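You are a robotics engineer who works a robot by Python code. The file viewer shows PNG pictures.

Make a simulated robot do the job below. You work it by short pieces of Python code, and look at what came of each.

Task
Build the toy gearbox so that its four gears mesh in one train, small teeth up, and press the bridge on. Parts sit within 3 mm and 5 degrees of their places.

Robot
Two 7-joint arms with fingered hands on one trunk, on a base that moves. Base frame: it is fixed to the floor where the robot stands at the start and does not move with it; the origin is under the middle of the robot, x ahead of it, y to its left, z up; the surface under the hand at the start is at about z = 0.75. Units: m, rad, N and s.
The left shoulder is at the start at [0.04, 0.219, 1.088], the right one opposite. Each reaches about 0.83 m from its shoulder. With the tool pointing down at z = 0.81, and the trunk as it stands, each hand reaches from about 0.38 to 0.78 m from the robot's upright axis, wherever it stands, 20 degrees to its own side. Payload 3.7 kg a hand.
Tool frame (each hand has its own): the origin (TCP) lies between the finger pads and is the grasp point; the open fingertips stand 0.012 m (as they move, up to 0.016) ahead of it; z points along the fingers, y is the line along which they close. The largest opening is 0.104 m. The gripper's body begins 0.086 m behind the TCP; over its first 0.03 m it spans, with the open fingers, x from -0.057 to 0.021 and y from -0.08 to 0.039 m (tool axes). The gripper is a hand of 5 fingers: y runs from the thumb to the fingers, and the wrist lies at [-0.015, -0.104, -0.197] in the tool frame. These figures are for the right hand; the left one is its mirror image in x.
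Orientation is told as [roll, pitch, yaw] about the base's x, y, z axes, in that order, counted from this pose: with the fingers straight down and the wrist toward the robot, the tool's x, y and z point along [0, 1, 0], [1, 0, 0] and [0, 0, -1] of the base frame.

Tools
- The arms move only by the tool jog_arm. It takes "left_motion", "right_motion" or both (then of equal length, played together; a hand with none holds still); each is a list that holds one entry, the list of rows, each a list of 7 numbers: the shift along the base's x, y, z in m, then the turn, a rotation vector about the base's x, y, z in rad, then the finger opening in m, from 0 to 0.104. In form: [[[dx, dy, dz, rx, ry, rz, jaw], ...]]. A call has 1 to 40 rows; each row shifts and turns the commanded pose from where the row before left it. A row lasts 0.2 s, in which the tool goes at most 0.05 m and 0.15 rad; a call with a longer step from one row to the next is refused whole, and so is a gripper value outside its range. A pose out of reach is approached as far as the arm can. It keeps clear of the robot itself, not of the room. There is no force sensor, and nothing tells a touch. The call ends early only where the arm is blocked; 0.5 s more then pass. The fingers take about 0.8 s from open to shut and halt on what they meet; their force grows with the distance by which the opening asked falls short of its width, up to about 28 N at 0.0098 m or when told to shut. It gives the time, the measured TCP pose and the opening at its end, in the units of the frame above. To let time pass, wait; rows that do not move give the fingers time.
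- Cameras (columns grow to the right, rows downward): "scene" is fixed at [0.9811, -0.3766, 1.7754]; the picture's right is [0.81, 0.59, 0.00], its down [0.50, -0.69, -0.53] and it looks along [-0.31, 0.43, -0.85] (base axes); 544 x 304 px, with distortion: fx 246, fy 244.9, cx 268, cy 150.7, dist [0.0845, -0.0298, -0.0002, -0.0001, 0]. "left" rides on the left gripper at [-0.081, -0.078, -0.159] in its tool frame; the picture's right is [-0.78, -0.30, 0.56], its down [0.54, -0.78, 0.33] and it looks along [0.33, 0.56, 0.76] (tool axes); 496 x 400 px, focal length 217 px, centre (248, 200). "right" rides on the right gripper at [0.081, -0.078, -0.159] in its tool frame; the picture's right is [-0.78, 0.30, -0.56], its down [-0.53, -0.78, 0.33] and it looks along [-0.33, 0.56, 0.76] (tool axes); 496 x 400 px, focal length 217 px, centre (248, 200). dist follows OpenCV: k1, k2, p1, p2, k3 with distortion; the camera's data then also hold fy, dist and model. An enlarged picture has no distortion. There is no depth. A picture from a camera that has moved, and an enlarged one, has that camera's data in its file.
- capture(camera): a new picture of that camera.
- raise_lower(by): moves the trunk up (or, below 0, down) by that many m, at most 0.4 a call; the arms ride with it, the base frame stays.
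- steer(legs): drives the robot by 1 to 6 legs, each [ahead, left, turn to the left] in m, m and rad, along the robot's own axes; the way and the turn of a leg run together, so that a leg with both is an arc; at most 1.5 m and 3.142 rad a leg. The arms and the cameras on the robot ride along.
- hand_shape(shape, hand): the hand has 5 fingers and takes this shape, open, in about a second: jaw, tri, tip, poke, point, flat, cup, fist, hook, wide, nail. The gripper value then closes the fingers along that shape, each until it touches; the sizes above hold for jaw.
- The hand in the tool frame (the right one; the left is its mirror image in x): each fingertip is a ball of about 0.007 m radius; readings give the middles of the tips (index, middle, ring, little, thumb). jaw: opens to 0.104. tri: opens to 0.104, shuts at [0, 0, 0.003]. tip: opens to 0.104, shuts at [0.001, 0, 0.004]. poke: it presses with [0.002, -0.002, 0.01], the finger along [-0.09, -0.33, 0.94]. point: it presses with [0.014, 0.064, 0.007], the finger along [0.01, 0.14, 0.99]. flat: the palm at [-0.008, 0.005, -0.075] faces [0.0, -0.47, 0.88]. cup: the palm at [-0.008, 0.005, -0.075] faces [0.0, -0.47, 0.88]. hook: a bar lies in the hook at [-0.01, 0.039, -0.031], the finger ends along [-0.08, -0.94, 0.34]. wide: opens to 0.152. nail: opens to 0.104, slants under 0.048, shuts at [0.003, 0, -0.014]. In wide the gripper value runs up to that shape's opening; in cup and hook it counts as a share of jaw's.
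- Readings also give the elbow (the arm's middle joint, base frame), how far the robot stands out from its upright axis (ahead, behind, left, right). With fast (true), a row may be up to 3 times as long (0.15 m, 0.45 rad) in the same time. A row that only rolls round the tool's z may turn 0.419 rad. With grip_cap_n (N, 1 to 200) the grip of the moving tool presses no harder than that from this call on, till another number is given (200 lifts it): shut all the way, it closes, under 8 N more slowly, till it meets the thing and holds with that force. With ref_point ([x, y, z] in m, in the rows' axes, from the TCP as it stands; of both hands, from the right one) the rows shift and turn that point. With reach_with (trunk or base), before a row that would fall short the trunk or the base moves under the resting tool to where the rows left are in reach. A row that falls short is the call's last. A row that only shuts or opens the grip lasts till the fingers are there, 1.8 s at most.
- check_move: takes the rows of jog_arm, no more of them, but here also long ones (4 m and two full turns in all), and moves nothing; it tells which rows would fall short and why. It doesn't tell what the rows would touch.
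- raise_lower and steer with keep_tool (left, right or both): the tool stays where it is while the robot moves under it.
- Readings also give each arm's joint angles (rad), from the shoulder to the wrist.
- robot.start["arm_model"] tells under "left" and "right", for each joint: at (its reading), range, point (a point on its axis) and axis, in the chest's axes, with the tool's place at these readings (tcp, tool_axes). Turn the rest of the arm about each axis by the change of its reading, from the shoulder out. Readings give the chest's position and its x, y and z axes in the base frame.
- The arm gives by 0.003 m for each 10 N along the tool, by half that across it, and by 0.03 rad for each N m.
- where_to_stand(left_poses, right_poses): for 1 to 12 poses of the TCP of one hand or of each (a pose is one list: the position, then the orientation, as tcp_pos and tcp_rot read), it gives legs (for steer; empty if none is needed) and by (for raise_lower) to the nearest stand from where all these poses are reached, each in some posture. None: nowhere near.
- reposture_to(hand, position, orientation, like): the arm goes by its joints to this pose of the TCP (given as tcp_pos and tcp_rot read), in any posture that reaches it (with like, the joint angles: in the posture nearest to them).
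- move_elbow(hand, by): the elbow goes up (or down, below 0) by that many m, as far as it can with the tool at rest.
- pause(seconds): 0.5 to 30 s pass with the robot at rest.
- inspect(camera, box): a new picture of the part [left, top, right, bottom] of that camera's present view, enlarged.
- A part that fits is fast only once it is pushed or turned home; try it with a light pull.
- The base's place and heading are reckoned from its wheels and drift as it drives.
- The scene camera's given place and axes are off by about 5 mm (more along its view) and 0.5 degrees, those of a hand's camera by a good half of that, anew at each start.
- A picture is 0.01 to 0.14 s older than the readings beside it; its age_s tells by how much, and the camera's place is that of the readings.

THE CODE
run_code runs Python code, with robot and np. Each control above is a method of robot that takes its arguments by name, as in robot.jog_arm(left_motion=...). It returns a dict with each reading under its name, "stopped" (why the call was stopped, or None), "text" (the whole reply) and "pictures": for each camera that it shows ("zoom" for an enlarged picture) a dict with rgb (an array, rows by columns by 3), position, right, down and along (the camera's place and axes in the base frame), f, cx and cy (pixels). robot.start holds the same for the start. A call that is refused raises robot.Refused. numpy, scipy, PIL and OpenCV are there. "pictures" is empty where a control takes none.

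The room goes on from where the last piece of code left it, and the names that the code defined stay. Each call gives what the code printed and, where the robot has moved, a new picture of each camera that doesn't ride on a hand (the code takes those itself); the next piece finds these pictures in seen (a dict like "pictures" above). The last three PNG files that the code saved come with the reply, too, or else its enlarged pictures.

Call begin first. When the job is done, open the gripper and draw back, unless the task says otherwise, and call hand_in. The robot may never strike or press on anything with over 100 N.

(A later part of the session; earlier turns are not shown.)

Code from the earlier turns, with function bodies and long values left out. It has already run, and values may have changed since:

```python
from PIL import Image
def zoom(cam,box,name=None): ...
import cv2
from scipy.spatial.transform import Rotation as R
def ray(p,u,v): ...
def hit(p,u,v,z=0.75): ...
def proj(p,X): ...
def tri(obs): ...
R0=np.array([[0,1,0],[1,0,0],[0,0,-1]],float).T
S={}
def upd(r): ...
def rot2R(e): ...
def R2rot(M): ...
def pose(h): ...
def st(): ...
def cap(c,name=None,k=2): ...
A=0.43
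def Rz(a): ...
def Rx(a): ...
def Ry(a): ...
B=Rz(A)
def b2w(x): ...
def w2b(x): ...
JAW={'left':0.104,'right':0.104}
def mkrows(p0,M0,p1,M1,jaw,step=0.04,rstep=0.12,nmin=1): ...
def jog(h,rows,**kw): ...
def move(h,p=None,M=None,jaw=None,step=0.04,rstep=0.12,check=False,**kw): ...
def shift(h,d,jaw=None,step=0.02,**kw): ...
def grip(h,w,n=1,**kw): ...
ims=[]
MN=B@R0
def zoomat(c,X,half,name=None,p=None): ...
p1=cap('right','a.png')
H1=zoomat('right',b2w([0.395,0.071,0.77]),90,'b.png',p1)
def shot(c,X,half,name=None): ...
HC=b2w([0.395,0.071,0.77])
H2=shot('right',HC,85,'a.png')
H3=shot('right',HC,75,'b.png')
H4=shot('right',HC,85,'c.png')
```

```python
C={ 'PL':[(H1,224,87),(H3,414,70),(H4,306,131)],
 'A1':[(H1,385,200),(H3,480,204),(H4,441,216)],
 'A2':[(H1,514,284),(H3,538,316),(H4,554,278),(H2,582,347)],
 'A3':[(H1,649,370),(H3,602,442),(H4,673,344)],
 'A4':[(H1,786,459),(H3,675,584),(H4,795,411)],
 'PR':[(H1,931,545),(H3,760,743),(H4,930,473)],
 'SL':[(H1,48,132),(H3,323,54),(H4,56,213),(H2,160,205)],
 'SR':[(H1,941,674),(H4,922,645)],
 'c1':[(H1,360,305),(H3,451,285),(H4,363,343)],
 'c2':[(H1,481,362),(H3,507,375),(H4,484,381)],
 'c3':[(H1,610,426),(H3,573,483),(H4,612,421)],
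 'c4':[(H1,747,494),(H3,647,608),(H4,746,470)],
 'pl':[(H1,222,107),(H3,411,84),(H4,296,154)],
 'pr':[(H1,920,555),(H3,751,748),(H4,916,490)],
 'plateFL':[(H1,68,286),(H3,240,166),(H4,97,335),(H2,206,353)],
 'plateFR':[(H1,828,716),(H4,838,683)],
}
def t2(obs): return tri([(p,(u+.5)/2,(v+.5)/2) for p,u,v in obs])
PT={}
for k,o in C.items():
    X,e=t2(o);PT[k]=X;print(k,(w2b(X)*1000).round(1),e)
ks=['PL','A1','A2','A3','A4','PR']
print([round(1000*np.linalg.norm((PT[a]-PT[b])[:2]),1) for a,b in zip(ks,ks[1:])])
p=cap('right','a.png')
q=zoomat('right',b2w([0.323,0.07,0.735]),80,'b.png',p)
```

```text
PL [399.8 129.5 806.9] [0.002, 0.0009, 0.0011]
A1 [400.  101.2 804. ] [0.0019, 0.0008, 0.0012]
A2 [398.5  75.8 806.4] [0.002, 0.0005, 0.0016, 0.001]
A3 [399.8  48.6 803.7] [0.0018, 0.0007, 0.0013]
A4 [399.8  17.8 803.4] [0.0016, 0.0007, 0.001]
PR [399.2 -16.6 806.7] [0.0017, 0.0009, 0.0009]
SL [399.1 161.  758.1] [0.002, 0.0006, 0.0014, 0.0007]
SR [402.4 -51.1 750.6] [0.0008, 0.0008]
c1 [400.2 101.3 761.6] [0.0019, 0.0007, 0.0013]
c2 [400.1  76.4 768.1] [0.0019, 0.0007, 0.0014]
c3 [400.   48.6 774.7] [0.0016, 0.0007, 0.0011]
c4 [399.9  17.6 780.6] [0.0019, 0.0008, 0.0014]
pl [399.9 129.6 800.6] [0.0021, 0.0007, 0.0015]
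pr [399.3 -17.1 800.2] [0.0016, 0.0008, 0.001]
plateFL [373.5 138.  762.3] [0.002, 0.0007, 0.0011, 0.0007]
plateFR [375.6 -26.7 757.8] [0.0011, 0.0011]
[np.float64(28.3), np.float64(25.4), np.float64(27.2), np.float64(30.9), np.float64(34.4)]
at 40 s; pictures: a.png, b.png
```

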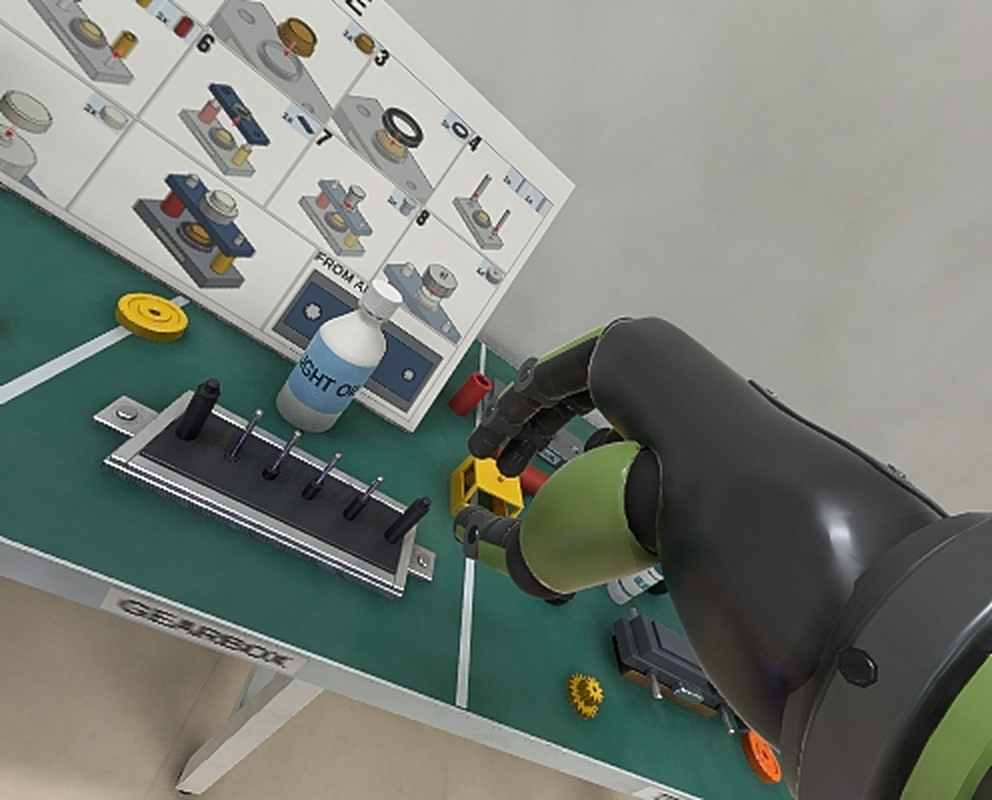

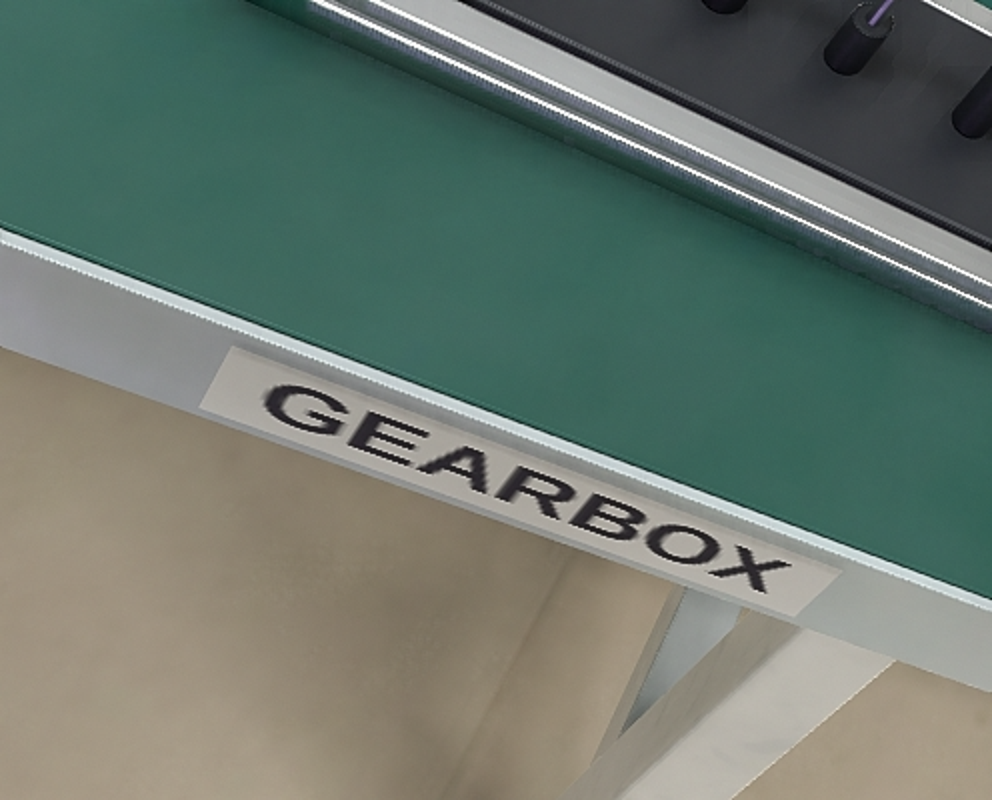

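```python
YG=b2w([0.350,-0.2,0.756])
move('right',b2w([0.33,-0.22,0.90]),B@Ry(-0.5)@R0)
move('right',b2w([0.33,-0.25,0.83]),B@Ry(-0.7)@R0)
Y1=shot('right',YG,42,'a.png')
move('right',b2w([0.36,-0.27,0.86]),B@R0)
Y2=shot('right',YG,42,'b.png')
Image.fromarray(Y2['full']['rgb']).resize((992,800)).save('c.png')
st()
```

```text
move err [-0.0711  0.1538 -0.0022] 0.009
move err [-0.0822  0.1782  0.0688] 0.21
move err [ 0.0001  0.0026 -0.0015] 0.009
left [-0.0453, 0.4638, 1.0915] [-0.003, 0.001, 0.427] 0.1036 jaw elbow [-0.3931, 0.5073, 1.1476] q [0.197, 1.66, 0.496, 2.218, 1.663, -1.559, 0.689]
right [0.4399, -0.0927, 0.8585] [0.003, -0.008, 0.432] 0.0189 tri elbow [0.172, -0.3419, 1.1926] q [2.124, 0.96, -2.545, 1.653, -1.82, 0.531, -2.278]
base [-0.2171, 0.0045, 0.425] trunk [-0.345, 0.127] t 43.2
at 43 s; pictures: scene, a.png, b.png, c.png
```

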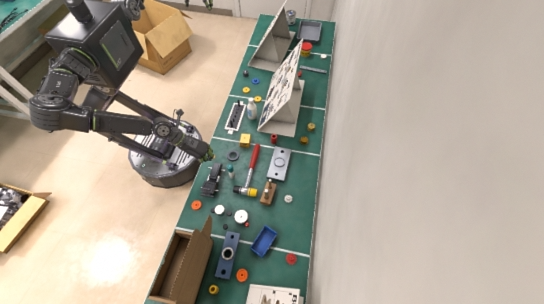

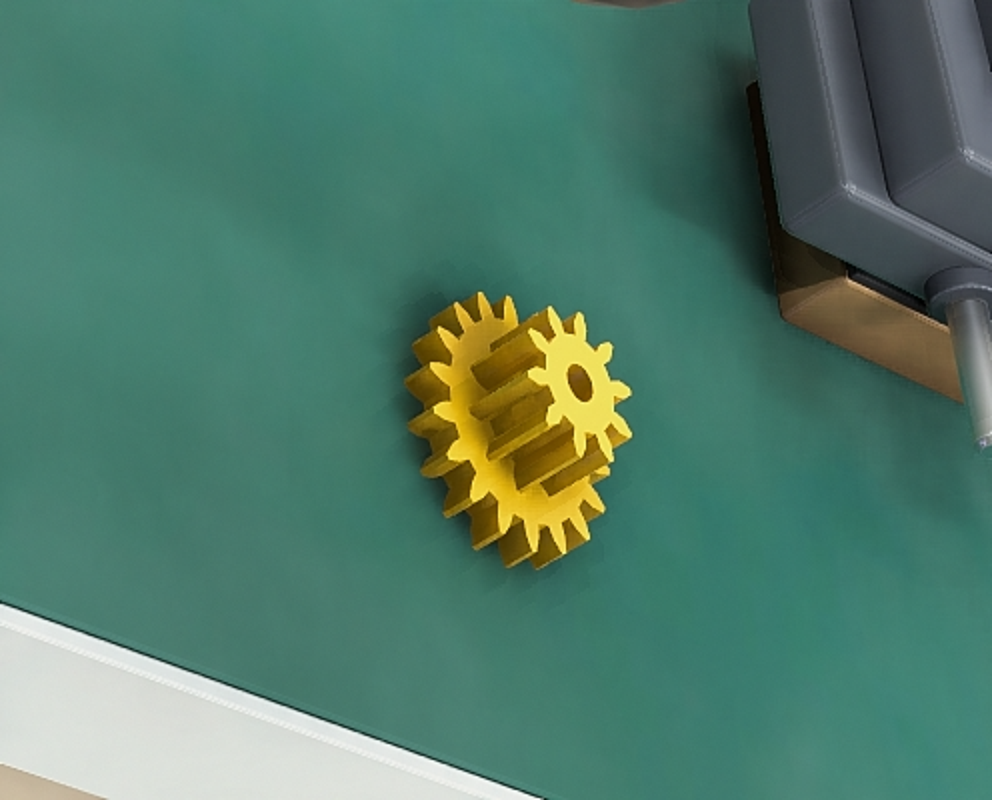

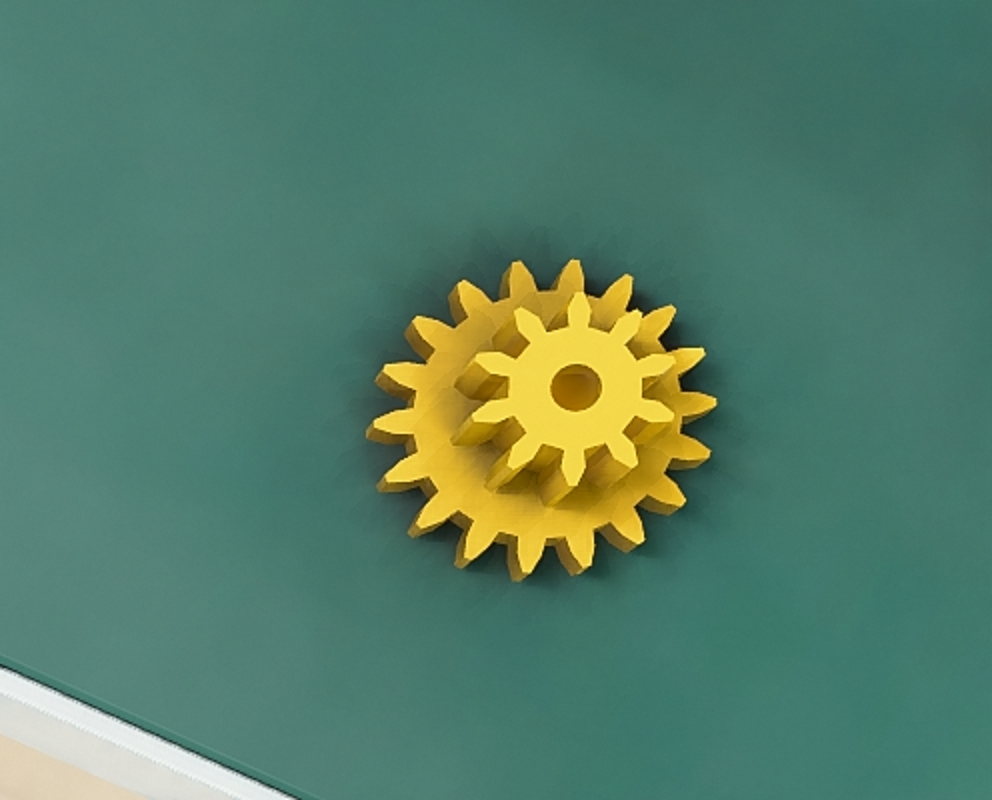

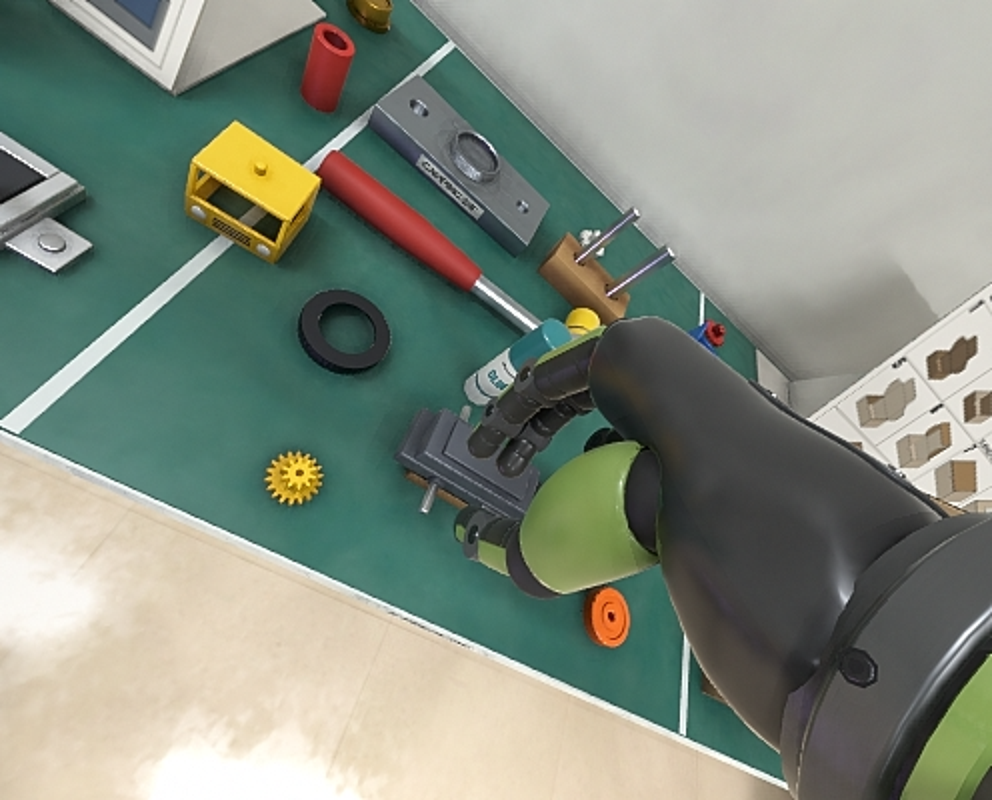

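```python
class Short(Exception): pass
def move(h,p=None,M=None,jaw=None,step=0.04,rstep=0.12,check=False,tol=0.008,**kw):
    p0,M0=pose(h)
    if p is None:p=p0
    if M is None:M=M0
    rows=mkrows(p0,M0,p,M,JAW[h] if jaw is None else jaw,step,rstep)
    if check:
        r=robot.check_move(**{h+'_motion':[rows]});print(r['text']);return r
    r=jog(h,rows,**kw)
    p1,M1=pose(h)
    e=np.linalg.norm(p1-p);er=np.linalg.norm(R.from_matrix(M1@M.T).as_rotvec())
    if e>tol or er>0.05:
        print(r['text']);raise Short('move err %s %s'%((p1-p).round(4),round(er,3)))
    return r
X,e=t2([(Y1,580,383),(Y2,576,387)]);print('top',(w2b(X)*1000).round(1),e)
def h2(p,u,v,z): return hit(p,(u+.5)/2,(v+.5)/2,z)
zt=X[2]
print('bore',np.linalg.norm(h2(Y2,551,387,zt)-h2(Y2,602,387,zt)),np.linalg.norm(h2(Y2,576,364,zt)-h2(Y2,576,411,zt)))
print('pinion OD',np.linalg.norm(h2(Y2,579,292,zt)-h2(Y2,573,485,zt)))
# heights from the vertical edges in the slanted view
def vlen(p,top,bot,ztop):
    T=h2(p,*top,ztop); zs=np.linspace(ztop-0.03,ztop,601)
    d=[np.linalg.norm(proj(p,[T[0],T[1],z])-(np.array(bot)+.5)/2) for z in zs]; i=int(np.argmin(d)); return ztop-zs[i],d[i]
ph=vlen(Y1,(528,374),(471,410),zt);print('pinion h',ph)
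zw=zt-ph[0]
print('wheel h',vlen(Y1,(430,366),(404,381),zw),vlen(Y1,(449,456),(421,472),zw))
print('wheel OD',np.linalg.norm(h2(Y2,375,424,zw)-h2(Y2,717,402,zw)))
am=robot.start['arm_model'];print(S['right_joint angles'])
```

```text
top [ 350.7 -204.9  766.1] [0.0008, 0.0008]
bore 0.004378908710095912 0.004382127868974092
pinion OD 0.01798515802528787
pinion h (np.float64(0.010700000000000043), np.float64(0.41774719500581836))
wheel h (np.float64(0.0049000000000000155), np.float64(0.5550339012084262)) (np.float64(0.005149999999999988), np.float64(0.3752812310443989))
wheel OD 0.03017286993684717
[2.124, 0.96, -2.545, 1.653, -1.82, 0.531, -2.278]
at 43 s; pictures: none, as the robot has not moved
```

```python
move('right',b2w([0.33,-0.22,0.95]),MN)
r=upd(robot.move_elbow(hand='right',by=-0.15));st()
CAL={'right':[],'left':[]}
def calshot(h):
    p=cap(h);p['tool']=pose(h)
    q=zoomat(h,HC,100,None,p)
    CAL[h].append((p,q))
def Mb(yaw=0,pitch=0,roll=0): return B@Rz(yaw)@Ry(pitch)@Rx(roll)@R0
PS=[([0.36,-0.06,0.93],0,0,0),([0.40,-0.04,0.92],0.5,0,0),([0.40,-0.06,0.90],0.8,-0.2,0),([0.34,-0.02,0.88],0.3,-0.4,0),([0.30,0.0,0.86],0,-0.3,0.2),([0.33,0.02,0.92],-0.4,0,0),([0.36,0.03,0.94],-0.6,0.1,0.2),([0.36,-0.02,0.90],-0.1,0.25,0),([0.36,-0.04,0.87],0.2,0.1,0.35),([0.35,-0.02,0.88],0.1,-0.1,-0.3),([0.30,-0.06,0.98],0.3,-0.3,0),([0.36,-0.03,0.85],0,0,0)]
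for P,y,pt,rl in PS:
    try: move('right',b2w(P),Mb(y,pt,rl))
    except Short as e: print(e)
    calshot('right')
st()
Image.fromarray(np.vstack([np.hstack([cv2.resize(q['rgb'],(248,200)) for p,q in CAL['right'][i:i+4]]) for i in (0,4,8)])).save('a.png')
```

```text
left [-0.0451, 0.4638, 1.0911] [-0.003, 0.001, 0.427] 0.1036 jaw elbow [-0.3892, 0.5112, 1.1439] q [0.171, 1.649, 0.524, 2.224, 1.656, -1.566, 0.691]
right [0.3914, -0.0635, 0.952] [0.0, 0.006, 0.431] 0.0189 tri elbow [0.165, -0.3546, 1.0361] q [1.066, 1.025, -0.768, 1.852, -2.122, 1.464, -2.519]
base [-0.2171, 0.0045, 0.425] trunk [-0.345, 0.127] t 46.8
time_s: 51.7
left_tcp_pos: [-0.0453, 0.4627, 1.0904]
left_tcp_rot: [-0.001, 0.005, 0.428]
left_grip_width: 0.1036
left_shape: jaw
left_fingertips: [[-0.0054, 0.0572, 0.003], [0.0109, 0.0596, 0.0042], [0.0286, 0.0601, 0.0011], [0.0427, 0.0566, -0.0186], [0.0002, -0.0593, 0.0019]]
left_joint angles: [0.173, 1.639, 0.517, 2.231, 1.648, -1.569, 0.693]
left_elbow: [-0.3887, 0.5103, 1.1462]
right_tcp_pos: [0.385, 0.1193, 0.9081]
right_tcp_rot: [0.011, -0.113, 1.104]
right_grip_width: 0.0189
right_shape: tri
right_fingertips: [[0.0086, 0.0169, 0.0044], [-0.0089, 0.0171, 0.0033], [-0.0248, -0.0071, -0.0557], [-0.036, -0.0089, -0.0621], [-0.0002, -0.0175, 0.0033]]
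right_joint angles: [1.545, 0.761, -1.588, 1.527, -1.663, 0.775, -3.018]
right_elbow: [0.2168, -0.2669, 1.1025]
right hand out of reach, approached as far as the arm can: row 3 (row 3: joint 7 at its end (1 is at the shoulder); short by 0.009 m and 0.105 rad)
right joints allow a turn about the tool's z of: [2.793, 0.0]
trunk travel left (down, up): [-0.345, 0.127]
robot x, y, heading: [-0.2171, 0.0045, 0.425]
stands out: [0.649, 0.375, 0.604, 0.49]
chest position: [-0.2148, 0.0028, 1.1103]
chest axes: [[0.9102, 0.4141, -0.0014], [-0.4141, 0.9102, -0.0007], [0.001, 0.0012, 1.0]]
move err [-0.0036  0.0071  0.0081] 0.152
left [-0.0455, 0.4632, 1.0905] [-0.002, -0.001, 0.426] 0.1036 jaw elbow [-0.3934, 0.5088, 1.1477] q [0.173, 1.653, 0.52, 2.222, 1.658, -1.564, 0.689]
right [0.341, 0.1238, 0.8473] [0.005, -0.001, 0.43] 0.0189 tri elbow [0.2174, -0.2272, 1.0344] q [1.279, 0.62, -1.382, 1.735, -2.379, 1.323, -1.997]
base [-0.2171, 0.0045, 0.425] trunk [-0.345, 0.127] t 64.3
at 64 s; pictures: scene, a.png
```

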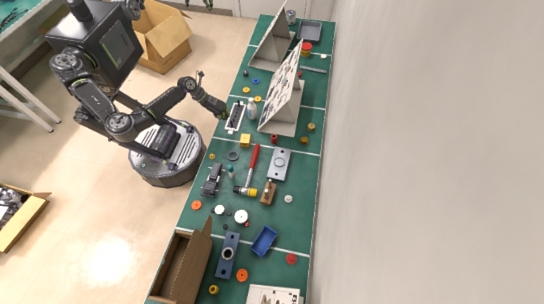

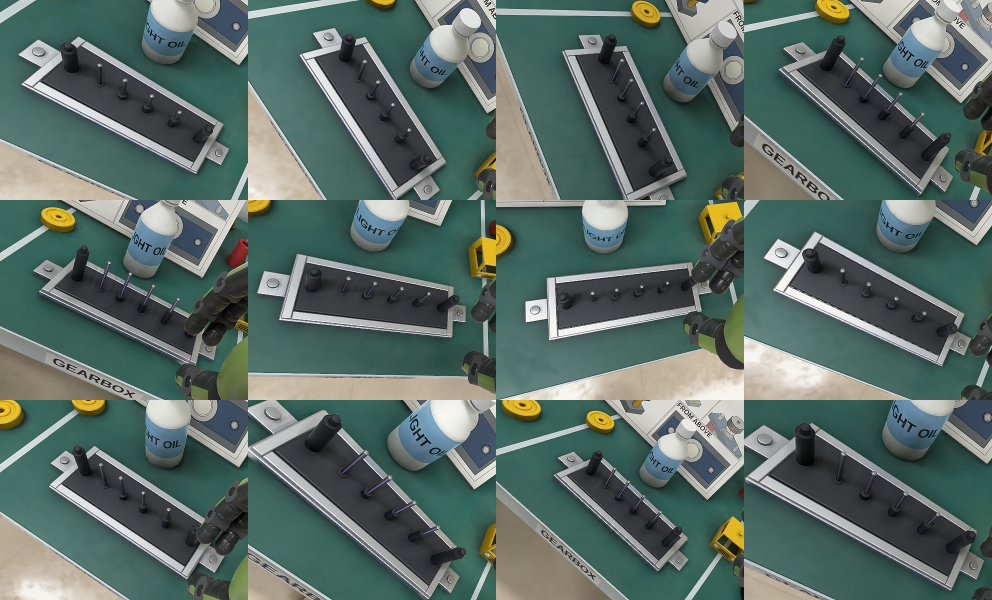

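```python
move('right',b2w([0.30,-0.05,0.97]),MN)
move('right',b2w([0.28,-0.22,1.0]),MN)
upd(robot.hand_shape(shape='tri',hand='left'));grip('left',0.02)
move('left',b2w([0.30,0.25,1.0]),MN)
st()
for P,y,pt,rl in PS:
    P=[P[0],0.13-P[1],P[2]]
    try: move('left',b2w(P),Mb(-y,pt,-rl))
    except Short as e: print(e)
    calshot('left')
st()
Image.fromarray(np.vstack([np.hstack([cv2.resize(q['rgb'],(248,200)) for p,q in CAL['left'][i:i+4]]) for i in (0,4,8)])).save('a.png')
```

```text
idth: 0.0199
left_shape: tri
left_fingertips: [[-0.0094, 0.0178, 0.0038], [0.0081, 0.0169, 0.0047], [0.0252, -0.0075, -0.0551], [0.0365, -0.0082, -0.062], [0.0, -0.017, 0.0039]]
left_joint angles: [-1.148, 2.566, 0.82, 1.899, 0.492, -0.541, 1.677]
left_elbow: [-0.1013, 0.4718, 1.206]
left hand out of reach, approached as far as the arm can: row 1 (row 1: joint 1, 2 at its end (1 is at the shoulder); short by 0.008 m and 0.105 rad)
right_tcp_pos: [0.3474, -0.0841, 0.9976]
right_tcp_rot: [0.008, 0.004, 0.429]
right_grip_width: 0.0189
right_shape: tri
right_fingertips: [[0.0086, 0.0169, 0.0044], [-0.0089, 0.0171, 0.0033], [-0.0248, -0.0071, -0.0557], [-0.036, -0.0089, -0.0621], [-0.0002, -0.0175, 0.0033]]
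right_joint angles: [1.456, 1.223, -1.119, 2.011, -1.899, 1.426, -2.386]
right_elbow: [0.1434, -0.3946, 1.1032]
left joints allow a turn about the tool's z of: [0.349, 0.0]
trunk travel left (down, up): [-0.345, 0.127]
robot x, y, heading: [-0.2171, 0.0045, 0.425]
stands out: [0.604, 0.377, 0.454, 0.585]
chest position: [-0.2153, 0.0014, 1.1064]
chest axes: [[0.9102, 0.4142, -0.0018], [-0.4142, 0.9102, 0.001], [0.002, -0.0002, 1.0]]
move err [ 0.0034  0.0665 -0.0281] 0.915
time_s: 80.3
left_tcp_pos: [0.2568, 0.3028, 0.8921]
left_tcp_rot: [-0.016, -0.294, -0.018]
left_grip_width: 0.0199
left_shape: tri
left_fingertips: [[-0.0094, 0.0178, 0.0038], [0.0081, 0.0169, 0.0047], [0.0252, -0.0075, -0.0551], [0.0365, -0.0082, -0.062], [0.0, -0.017, 0.0039]]
left_joint angles: [-1.162, 2.559, 0.843, 1.901, 0.51, -0.56, 1.665]
left_elbow: [-0.1062, 0.4699, 1.2043]
left hand out of reach, approached as far as the arm can: row 1 (row 1: joint 1, 2 at its end (1 is at the shoulder); short by 0.008 m and 0.087 rad)
right_tcp_pos: [0.3474, -0.0839, 0.9975]
right_tcp_rot: [0.008, 0.004, 0.429]
right_grip_width: 0.0189
right_shape: tri
right_fingertips: [[0.0086, 0.0169, 0.0044], [-0.0089, 0.0171, 0.0033], [-0.0248, -0.0071, -0.0557], [-0.036, -0.0089, -0.0621], [-0.0002, -0.0175, 0.0033]]
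right_joint angles: [1.45, 1.225, -1.121, 2.012, -1.904, 1.421, -2.384]
right_elbow: [0.1439, -0.3962, 1.1014]
left joints allow a turn about the tool's z of: [0.349, 0.0]
trunk travel left (down, up): [-0.345, 0.127]
robot x, y, heading: [-0.2171, 0.0045, 0.425]
stands out: [0.604, 0.376, 0.456, 0.585]
chest position: [-0.2145, 0.0004, 1.108]
chest axes: [[0.9102, 0.4142, -0.0019], [-0.4142, 0.9102, 0.0008], [0.002, 0.0, 1.0]]
move err [-0.0287  0.0618 -0.0479] 1.11
time_s: 80.6
left_tcp_pos: [0.2554, 0.3038, 0.8936]
left_tcp_rot: [-0.015, -0.281, -0.002]
left_grip_width: 0.0199
left_shape: tri
left_fingertips: [[-0.0094, 0.0178, 0.0038], [0.0081, 0.0169, 0.0047], [0.0252, -0.0075, -0.0551], [0.0365, -0.0082, -0.062], [0.0, -0.017, 0.0039]]
left_joint angles: [-1.162, 2.559, 0.857, 1.902, 0.559, -0.581, 1.632]
left_elbow: [-0.1082, 0.4701, 1.2041]
left hand out of reach, approached as far as the arm can: row 1 (row 1: joint 1, 2 at its end (1 is at the shoulder); short by 0.003 m and 0.087 rad)
right_tcp_pos: [0.3472, -0.0842, 0.9974]
right_tcp_rot: [0.008, 0.004, 0.429]
right_grip_width: 0.0189
right_shape: tri
right_fingertips: [[0.0086, 0.0169, 0.0044], [-0.0089, 0.0171, 0.0033], [-0.0248, -0.0071, -0.0557], [-0.036, -0.0089, -0.0621], [-0.0002, -0.0175, 0.0033]]
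right_joint angles: [1.452, 1.225, -1.121, 2.012, -1.902, 1.421, -2.384]
right_elbow: [0.1439, -0.3962, 1.1014]
left joints allow a turn about the tool's z of: [0.349, 0.0]
trunk travel left (down, up): [-0.345, 0.127]
robot x, y, heading: [-0.2171, 0.0045, 0.425]
stands out: [0.604, 0.376, 0.456, 0.585]
chest position: [-0.2145, 0.0003, 1.1076]
chest axes: [[0.9102, 0.4142, -0.0018], [-0.4142, 0.9102, 0.0009], [0.002, -0.0001, 1.0]]
move err [-0.0093  0.0174 -0.0064] 0.747
time_s: 81.2
left_tcp_pos: [0.2552, 0.3052, 0.8911]
left_tcp_rot: [-0.094, -0.212, 0.059]
left_grip_width: 0.0199
left_shape: tri
left_fingertips: [[-0.0094, 0.0178, 0.0038], [0.0081, 0.0169, 0.0047], [0.0252, -0.0075, -0.0551], [0.0365, -0.0082, -0.062], [0.0, -0.017, 0.0039]]
left_joint angles: [-1.152, 2.562, 0.853, 1.861, 0.733, -0.527, 1.567]
left_elbow: [-0.1075, 0.4696, 1.2074]
left hand out of reach, approached as far as the arm can: row 2 (row 2: joint 1, 2 at its end (1 is at the shoulder); short by 0.006 m and 0.105 rad)
right_tcp_pos: [0.3474, -0.084, 0.9976]
right_tcp_rot: [0.008, 0.004, 0.429]
right_grip_width: 0.0189
right_shape: tri
right_fingertips: [[0.0086, 0.0169, 0.0044], [-0.0089, 0.0171, 0.0033], [-0.0248, -0.0071, -0.0557], [-0.036, -0.0089, -0.0621], [-0.0002, -0.0175, 0.0033]]
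right_joint angles: [1.454, 1.223, -1.119, 2.012, -1.901, 1.424, -2.386]
right_elbow: [0.1472, -0.3957, 1.0998]
left joints allow a turn about the tool's z of: [0.349, 0.0]
trunk travel left (down, up): [-0.345, 0.127]
robot x, y, heading: [-0.2171, 0.0045, 0.425]
stands out: [0.607, 0.377, 0.456, 0.585]
chest position: [-0.2148, 0.0007, 1.1065]
chest axes: [[0.9102, 0.4142, -0.002], [-0.4142, 0.9102, 0.0009], [0.0021, 0.0, 1.0]]
move err [-0.0012  0.0006  0.0211] 0.432
time_s: 81.5
left_tcp_pos: [0.2549, 0.305, 0.891]
left_tcp_rot: [-0.094, -0.212, 0.059]
left_grip_width: 0.0199
left_shape: tri
left_fingertips: [[-0.0094, 0.0178, 0.0038], [0.0081, 0.0169, 0.0047], [0.0252, -0.0075, -0.0551], [0.0365, -0.0082, -0.062], [0.0, -0.017, 0.0039]]
left_joint angles: [-1.152, 2.562, 0.853, 1.861, 0.731, -0.527, 1.567]
left_elbow: [-0.1075, 0.4696, 1.2074]
left hand out of reach, approached as far as the arm can: row 1 (row 1: joint 1, 2 at its end (1 is at the shoulder); short by 0.005 m and 0.105 rad)
right_tcp_pos: [0.3473, -0.084, 0.9978]
right_tcp_rot: [0.008, 0.004, 0.429]
right_grip_width: 0.0189
right_shape: tri
right_fingertips: [[0.0086, 0.0169, 0.0044], [-0.0089, 0.0171, 0.0033], [-0.0248, -0.0071, -0.0557], [-0.036, -0.0089, -0.0621], [-0.0002, -0.0175, 0.0033]]
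right_joint angles: [1.454, 1.223, -1.119, 2.012, -1.901, 1.424, -2.386]
right_elbow: [0.1472, -0.3957, 1.0998]
left joints allow a turn about the tool's z of: [0.349, 0.0]
trunk travel left (down, up): [-0.345, 0.127]
robot x, y, heading: [-0.2171, 0.0045, 0.425]
stands out: [0.607, 0.377, 0.455, 0.585]
chest position: [-0.215, 0.0006, 1.1065]
chest axes: [[0.9102, 0.4142, -0.0018], [-0.4142, 0.9102, 0.0009], [0.002, -0.0001, 1.0]]
move err [-0.0007  0.0228  0.011 ] 0.523
time_s: 84.9
left_tcp_pos: [0.225, 0.2975, 0.9174]
left_tcp_rot: [-0.01, -0.157, 0.274]
left_grip_width: 0.0199
left_shape: tri
left_fingertips: [[-0.0094, 0.0178, 0.0038], [0.0081, 0.0169, 0.0047], [0.0252, -0.0075, -0.0551], [0.0365, -0.0082, -0.062], [0.0, -0.017, 0.0039]]
left_joint angles: [-1.152, 2.566, 1.023, 1.991, 0.881, -0.963, 1.59]
left_elbow: [-0.1058, 0.4693, 1.2093]
left hand out of reach, approached as far as the arm can: row 2 (row 2: joint 1, 2 at its end (1 is at the shoulder); short by 0.004 m and 0.017 rad)
right_tcp_pos: [0.3472, -0.0841, 0.9976]
right_tcp_rot: [0.008, 0.004, 0.429]
right_grip_width: 0.0189
right_shape: tri
right_fingertips: [[0.0086, 0.0169, 0.0044], [-0.0089, 0.0171, 0.0033], [-0.0248, -0.0071, -0.0557], [-0.036, -0.0089, -0.0621], [-0.0002, -0.0175, 0.0033]]
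right_joint angles: [1.452, 1.223, -1.121, 2.012, -1.902, 1.422, -2.384]
right_elbow: [0.1468, -0.3934, 1.1038]
left joints allow a turn about the tool's z of: [0.524, 0.0]
trunk travel left (down, up): [-0.345, 0.127]
robot x, y, heading: [-0.2171, 0.0045, 0.425]
stands out: [0.578, 0.376, 0.45, 0.585]
chest position: [-0.2151, 0.0017, 1.1075]
chest axes: [[0.9102, 0.4142, -0.0017], [-0.4142, 0.9102, 0.0009], [0.0019, -0.0002, 1.0]]
move err [-0.0355  0.002   0.0674] 0.222
left [0.225, 0.2975, 0.9174] [-0.01, -0.157, 0.274] 0.0199 tri elbow [-0.1058, 0.4693, 1.2093] q [-1.152, 2.566, 1.023, 1.991, 0.881, -0.963, 1.59]
right [0.3472, -0.0841, 0.9976] [0.008, 0.004, 0.429] 0.0189 tri elbow [0.1468, -0.3934, 1.1038] q [1.452, 1.223, -1.121, 2.012, -1.902, 1.422, -2.384]
base [-0.2171, 0.0045, 0.425] trunk [-0.345, 0.127] t 84.9
at 85 s; pictures: scene, a.png
```

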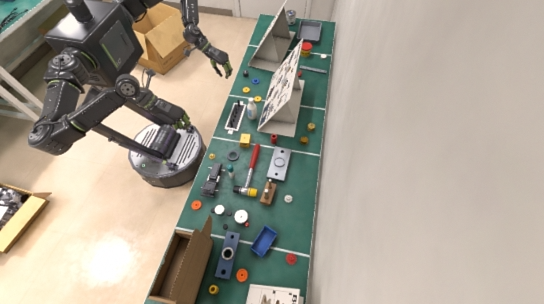

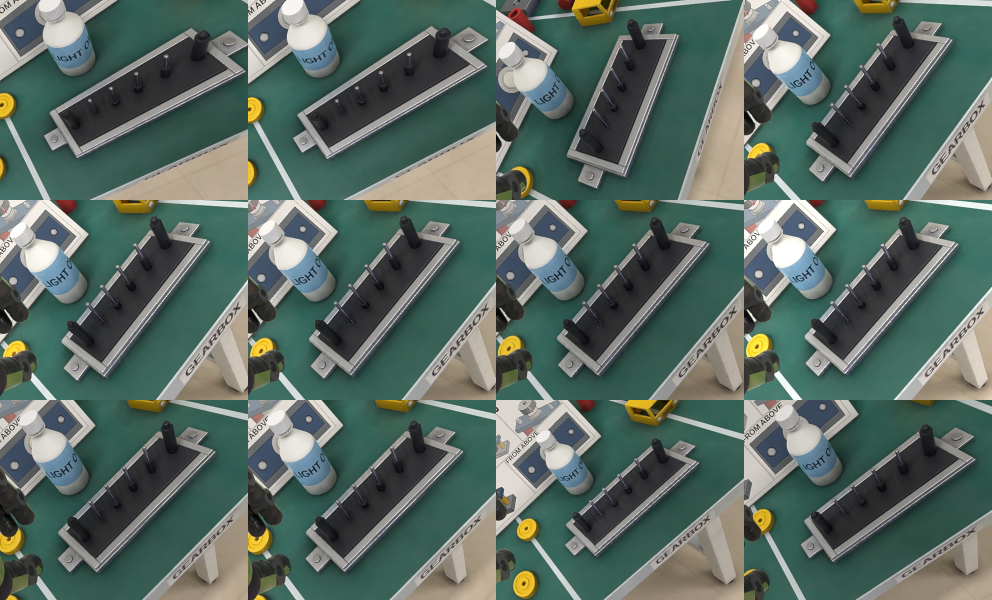

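```python
from scipy.optimize import least_squares
def brief(r):
    print('\n'.join(l for l in r['text'].split('\n') if any(k in l for k in('reach','block','stop','short','bump','back','touch'))))
def move(h,p=None,M=None,jaw=None,step=0.04,rstep=0.12,check=False,tol=0.008,**kw):
    p0,M0=pose(h)
    if p is None:p=p0
    if M is None:M=M0
    rows=mkrows(p0,M0,p,M,JAW[h] if jaw is None else jaw,step,rstep)
    if check:
        r=robot.check_move(**{h+'_motion':[rows]});print(r['text']);return r
    r=jog(h,rows,**kw)
    p1,M1=pose(h)
    e=np.linalg.norm(p1-p);er=np.linalg.norm(R.from_matrix(M1@M.T).as_rotvec())
    if e>tol or er>0.05:
        brief(r);raise Short('move err %s %s'%((p1-p).round(4),round(er,3)))
    return r
def fk(h,q,chest=None):
    m=am[h];Rm=np.eye(3);t=np.zeros(3);pts=[]
    for i in range(7):
        a=np.array(m['axis'][i]);a=a/np.linalg.norm(a);p=np.array(m['point'][i])
        pts.append(Rm@p+t)
        Ri=R.from_rotvec(a*(q[i]-m['at'][i])).as_matrix()
        t=Rm@(p-Ri@p)+t;Rm=Rm@Ri
    P=Rm@np.array(m['tcp'])+t;M=Rm@np.array(m['tool_axes']).T
    cp,cM=chest if chest is not None else (np.array(S['chest position']),np.array(S['chest axes']).T)
    return cM@P+cp,cM@M,np.array(pts)@cM.T+cp
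for h in('left','right'):
    P,M,pts=fk(h,S[h+'_joint angles']);print(h,P.round(4),R2rot(M).round(3),S[h+'_tcp_pos'],S[h+'_tcp_rot'],pts[3].round(3))
def ik(h,P,M,q0,chest=None,wq=0.003):
    rg=np.array(am[h]['range']);q0=np.clip(q0,rg[:,0]+.06,rg[:,1]-.06)
    def f(q):
        p,m,_=fk(h,q,chest);return np.r_[p-P,0.2*R.from_matrix(m@M.T).as_rotvec(),wq*(q-q0)]
    s=least_squares(f,q0,bounds=(rg[:,0]+.05,rg[:,1]-.05));return s.x,np.linalg.norm(s.fun[:6])
qL,e=ik('left',b2w([0.25,0.30,1.08]),MN,np.array([1.3,0.7,1.3,1.8,2.2,-1.4,2.0]));print(qL.round(2),e)
move('left',b2w([0.25,0.28,1.05]),None)
r=upd(robot.reposture_to(hand='left',position=list(b2w([0.25,0.30,1.08])),orientation=list(R2rot(MN)),like=list(qL)));brief(r)
st()
```

```text
left [0.2243 0.2972 0.9186] [-0.006 -0.156  0.273] [0.225, 0.2975, 0.9174] [-0.01, -0.157, 0.274] [-0.102  0.466  1.211]
right [ 0.3465 -0.0848  0.9982] [0.01  0.004 0.43 ] [0.3472, -0.0841, 0.9976] [0.008, 0.004, 0.429] [ 0.147 -0.397  1.1  ]
[ 1.43  0.82 -0.75  2.08  1.19 -1.96  0.97] 0.00015973540799277166

left [0.1018, 0.3768, 1.0798] [0.002, -0.002, 0.43] 0.0199 tri elbow [-0.1709, 0.5177, 1.1098] q [1.515, 0.866, -0.864, 2.082, 1.237, -1.888, 1.005]
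right [0.3478, -0.0832, 0.9979] [0.006, 0.004, 0.429] 0.0189 tri elbow [0.1454, -0.3951, 1.1048] q [1.452, 1.225, -1.126, 2.012, -1.906, 1.415, -2.382]
base [-0.2171, 0.0045, 0.425] trunk [-0.345, 0.127] t 91.9
at 92 s; pictures: scene
```

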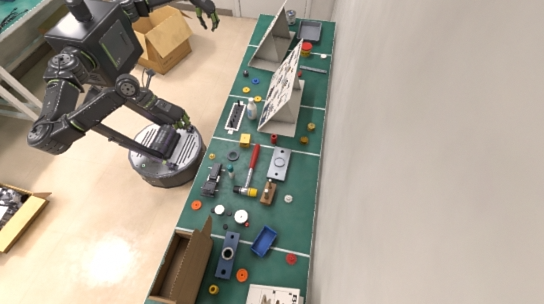

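```python
CAL['left']=CAL['left'][:4]
move('left',b2w([0.33,0.22,0.97]),MN)
for P,y,pt,rl in PS:
    P=[P[0],0.15-P[1],P[2]]
    try: move('left',b2w(P),Mb(-y,pt,-rl))
    except Short as e: print(e)
    calshot('left')
st()
move('left',b2w([0.33,0.26,0.95]),MN)
NOM={}
for h in('left','right'):
    o=[];Q=[]
    for p,q in CAL[h]:
        P,M=p['tool'];o.append(M.T@(p['position']-P));Q.append(M.T@np.array([p['right'],p['down'],p['along']]).T)
    print(h,np.mean(o,0).round(4),np.std(o,0).round(4),R.from_matrix(Q).mean().as_matrix().round(4),np.std(Q,0).max())
    NOM[h]=(np.mean(o,0),R.from_matrix(Q).mean().as_matrix())
```

```text
left [0.252, 0.3134, 0.8508] [0.0, 0.011, 0.431] 0.0199 tri elbow [-0.0878, 0.4448, 0.9803] q [1.086, 0.475, -1.107, 1.707, 0.611, -1.506, 1.025]
right [0.3474, -0.0835, 0.998] [0.008, 0.004, 0.429] 0.0189 tri elbow [0.1461, -0.3953, 1.1005] q [1.436, 1.223, -1.103, 2.016, -1.908, 1.426, -2.384]
base [-0.2171, 0.0045, 0.425] trunk [-0.345, 0.127] t 108.8
left [-0.081  -0.0786 -0.159 ] [0.0008 0.001  0.0009] [[-0.7761  0.5349  0.3339]
 [-0.2962 -0.7767  0.5559]
 [ 0.5567  0.3326  0.7613]] 0.0013903242963152133
right [ 0.0809 -0.0785 -0.1592] [0.0006 0.0005 0.0007] [[-0.7763 -0.5348 -0.3338]
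 [ 0.296  -0.7767  0.5559]
 [-0.5566  0.3327  0.7613]] 0.0014908935914334687
at 110 s; pictures: scene, 190_zoom.png, 193_zoom.png, 196_zoom.png
```

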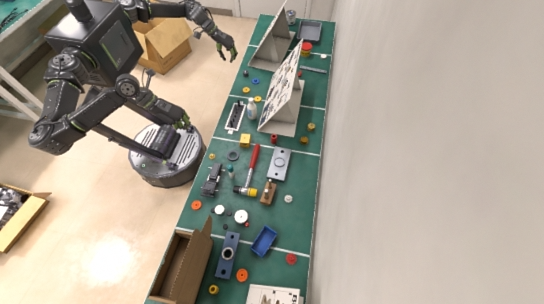

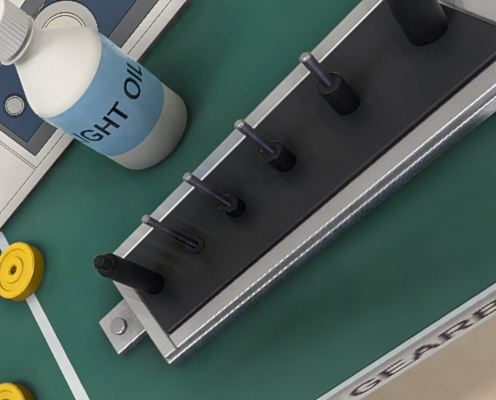

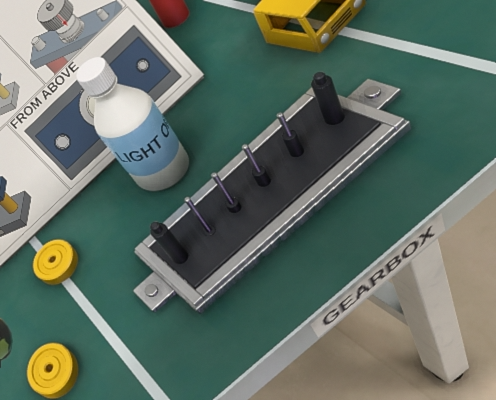

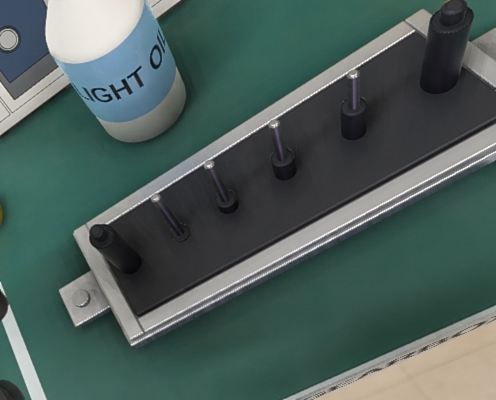

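```python
import time,itertools
from scipy.sparse import lil_matrix
t0=time.time()
sift=cv2.SIFT_create(nfeatures=1500,contrastThreshold=0.03,enable_precise_upscale=True) if 'enable_precise_upscale' in (cv2.SIFT_create.__doc__ or '') else cv2.SIFT_create(nfeatures=1500,contrastThreshold=0.03)
print(cv2.__version__,'enable_precise_upscale' in (cv2.SIFT_create.__doc__ or ''))
def camR(p):
    M=np.array([p['right'],p['down'],p['along']]).T;U,_,V=np.linalg.svd(M);return U@V
views=[];imgs=[]
for h in('right','left'):
    for p,q in CAL[h]:
        vi=len(views);views.append(dict(h=h,o=np.array(p['position']),R=camR(p),tool=p['tool']))
        for im in(p,q):
            g=cv2.cvtColor(im['rgb'],cv2.COLOR_RGB2GRAY);k,d=sift.detectAndCompute(g,None)
            uv=np.array([x.pt for x in k])+0.5
            n=np.c_[(uv[:,0]-im['cx'])/im['f'],(uv[:,1]-im['cy'])/im['f'],np.ones(len(uv))]
            d=np.sqrt(d/d.sum(1,keepdims=True)).astype(np.float32)
            imgs.append(dict(v=vi,n=n,d=d,f=im['f'],dir=(n/np.linalg.norm(n,axis=1)[:,None])@views[vi]['R'].T))
par={}
def find(a):
    while par.setdefault(a,a)!=a: par[a]=par[par[a]];a=par[a]
    return a
bf=cv2.BFMatcher()
for i,j in itertools.combinations(range(len(imgs)),2):
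    a,b=imgs[i],imgs[j]
    if a['v']==b['v'] or (i%2)!=(j%2):continue
    oa,ob=views[a['v']]['o'],views[b['v']]['o']
    for m,n in bf.knnMatch(a['d'],b['d'],k=2):
        if m.distance<0.7*n.distance:
            da,db=a['dir'][m.queryIdx],b['dir'][m.trainIdx]
            c=np.cross(da,db);s_=np.linalg.norm(c)
            if s_<0.03: continue
            if abs((ob-oa)@c)/s_>0.008: continue
            ta=np.cross(ob-oa,db)@c/s_**2;X=oa+ta*da
            if ta<0.1 or not(0.72<X[2]<1.03) or w2b(X)[0]<0.3: continue
            par[find((i,m.queryIdx))]=find((j,m.trainIdx))
tr={}
for a in list(par): tr.setdefault(find(a),[]).append(a)
tr=[t for t in tr.values() if len(t)>=4 and len({a[0] for a in t})==len(t)]
print(len(tr),sum(map(len,tr)),time.time()-t0)
```

```text
4.12.0 True
859 5955 7.288988828659058
at 110 s; pictures: none, as the robot has not moved
```

```python
def skew(v): 
    v=np.atleast_2d(v);Z=np.zeros(len(v));return np.stack([np.stack([Z,-v[:,2],v[:,1]],1),np.stack([v[:,2],Z,-v[:,0]],1),np.stack([-v[:,1],v[:,0],Z],1)],1)
import scipy.sparse as sp, scipy.sparse.linalg as spl
ov=np.array([imgs[i]['v'] for t in tr for i,k in t]);ot=np.array([n for n,t in enumerate(tr) for a in t])
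on=np.array([imgs[i]['n'][k][:2] for t in tr for i,k in t]);of=np.array([imgs[i]['f'] for t in tr for i,k in t])
nv=len(views);hv=np.array([0 if v['h']=='right' else 1 for v in views])
O0=np.array([v['o'] for v in views]);RR0=np.array([v['R'] for v in views])
X=[]
for t in tr:
    Am=np.zeros((3,3));b=np.zeros(3)
    for i,k in t:
        d=imgs[i]['dir'][k];M=np.eye(3)-np.outer(d,d);Am+=M;b+=M@O0[imgs[i]['v']]
    X.append(np.linalg.solve(Am,b))
X=np.array(X)
# per-view corrections in camera axes: c[v]=(dt,dr); mount mean m[h]; focal scale fs[h]
c=np.zeros((nv,6));m=np.zeros((2,6));fs=np.zeros(2)
sv=np.array([.0007]*3+[.0015]*3);sm=np.array([.005]*3+[.008]*3)
for it in range(25):
    Rv=RR0@R.from_rotvec(c[:,3:]).as_matrix();Ov=O0+np.einsum('nij,nj->ni',RR0,c[:,:3])
    Y=np.einsum('nji,nj->ni',Rv[ov],X[ot]-Ov[ov]);pn=Y[:,:2]/Y[:,2:];sc=(1+fs[hv[ov]])[:,None]
    res=(pn*sc-on)*of[:,None];e=np.linalg.norm(res,axis=1)
    cc=3 if it<6 else 0.5
    w=1/np.sqrt(1+(e/cc)**2)/0.4
    Jp=np.zeros((len(Y),2,3));Jp[:,0,0]=Jp[:,1,1]=1/Y[:,2];Jp[:,:,2]=-pn/Y[:,2:];Jp*=(of*w)[:,None,None]
    JX=Jp@Rv[ov].transpose(0,2,1);Jc=np.concatenate([-Jp,Jp@skew(Y)],2);Jf=(pn*(of*w)[:,None])[:,:,None]
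    N=len(Y);npar=nv*6+12+2+len(X)*3
    cols=np.concatenate([ov[:,None]*6+np.arange(6),nv*6+12+hv[ov][:,None],nv*6+14+ot[:,None]*3+np.arange(3)],1)
    J=sp.csr_matrix((np.concatenate([Jc,Jf,JX],2).ravel(),(np.repeat(np.arange(2*N),10),np.repeat(cols[:,None,:],2,1).ravel())),shape=(2*N,npar))
    P_=lil_matrix((nv*6+14,npar));pr_=[]
    for v in range(nv):
        for k in range(6): P_[v*6+k,v*6+k]=1/sv[k];P_[v*6+k,nv*6+hv[v]*6+k]=-1/sv[k];pr_.append((c[v,k]-m[hv[v],k])/sv[k])
    for k in range(12): P_[nv*6+k,nv*6+k]=1/sm[k%6];pr_.append(m.ravel()[k]/sm[k%6])
    for k in range(2): P_[nv*6+12+k,nv*6+12+k]=1/0.01;pr_.append(fs[k]/0.01)
    JJ=sp.vstack([J,P_.tocsr()]);rr=np.r_[(res*w[:,None]).ravel(),pr_]
    dx=-spl.spsolve((JJ.T@JJ+1e-3*sp.eye(npar)).tocsc(),JJ.T@rr)
    c+=dx[:nv*6].reshape(-1,6);m+=dx[nv*6:nv*6+12].reshape(2,6);fs+=dx[nv*6+12:nv*6+14];X+=dx[nv*6+14:].reshape(-1,3)
print('median px',np.median(e),'mount mm/mrad',(m*1000).round(2),'fs',fs)
print('view scatter',((c-m[hv])*1000).std(0).round(2))
print(((c-m[hv])*1000).round(1))
```

```text
median px 0.25409839700923076 mount mm/mrad [[-0.38 -0.84  5.11 -0.6   1.2   1.07]
 [-0.06 -2.48 -3.66  1.66  0.67 -1.47]] fs [0.00274107 0.00040823]
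view scatter [0.55 0.47 0.53 0.89 1.   0.79]
[[-0.6 -0.1 -0.8  0.2 -0.1 -0.1]
 [ 1.2  0.2  0.7 -0.2  0.5  0.3]
 [ 0.2 -0.  -0.5  0.4 -1.4  0.3]
 [ 0.4  0.2  0.9  1.4  1.5  0. ]
 [-0.3  0.1  0.4  0.1  0.8  1. ]
 [ 0.4  0.1 -0.9  0.7 -0.8 -0.1]
 [ 0.1 -0.1 -0.3 -0.9  0.4 -0.3]
 [-0.3  0.1  0.4 -0.1 -0.7  0.5]
 [ 0.1  0.1 -0.5 -0.3  0.5 -0.3]
 [-0.  -0.6  0.7 -1.6 -0.2  0. ]
 [-0.7  0.2 -0.3 -0.1 -0.7 -1.7]
 [-0.5 -0.2  0.2  0.3  0.2  0.3]
 [-0.  -0.3  0.1  1.1  0.5 -0.2]
 [ 1.   0.   0.5 -1.   1.6  0.4]
 [-0.9 -1.1  0.3  0.6 -0.3 -1. ]
 [-0.2 -0.4 -0.2 -0.  -1.2 -0.1]
 [ 0.2 -0.4 -0.2 -0.4 -0.3  0.7]
 [-0.9 -0.3  0.5 -1.2  0.2  1.8]
 [ 0.6 -0.9 -0.1  1.3  1.7 -1.6]
 [ 0.6  0.9 -0.3 -1.7 -0.8  0. ]
 [ 0.5 -0.3 -1.   1.3 -1.6  1. ]
 [-0.4 -0.   0.6 -0.4  0.4 -0.4]
 [-0.9  0.1 -0.8 -0.2 -1.3  1. ]
 [-0.  -0.1 -0.3 -0.7 -1.  -0.8]
 [ 0.1  0.7  0.   0.2 -0.2 -0.4]
 [ 0.2  0.7  0.8  0.8 -0.5 -1.2]
 [ 0.6  1.  -0.   1.6  0.3  1. ]
 [-0.5  0.3  0.1 -1.3  2.6 -0.3]]
at 110 s; pictures: none, as the robot has not moved
```

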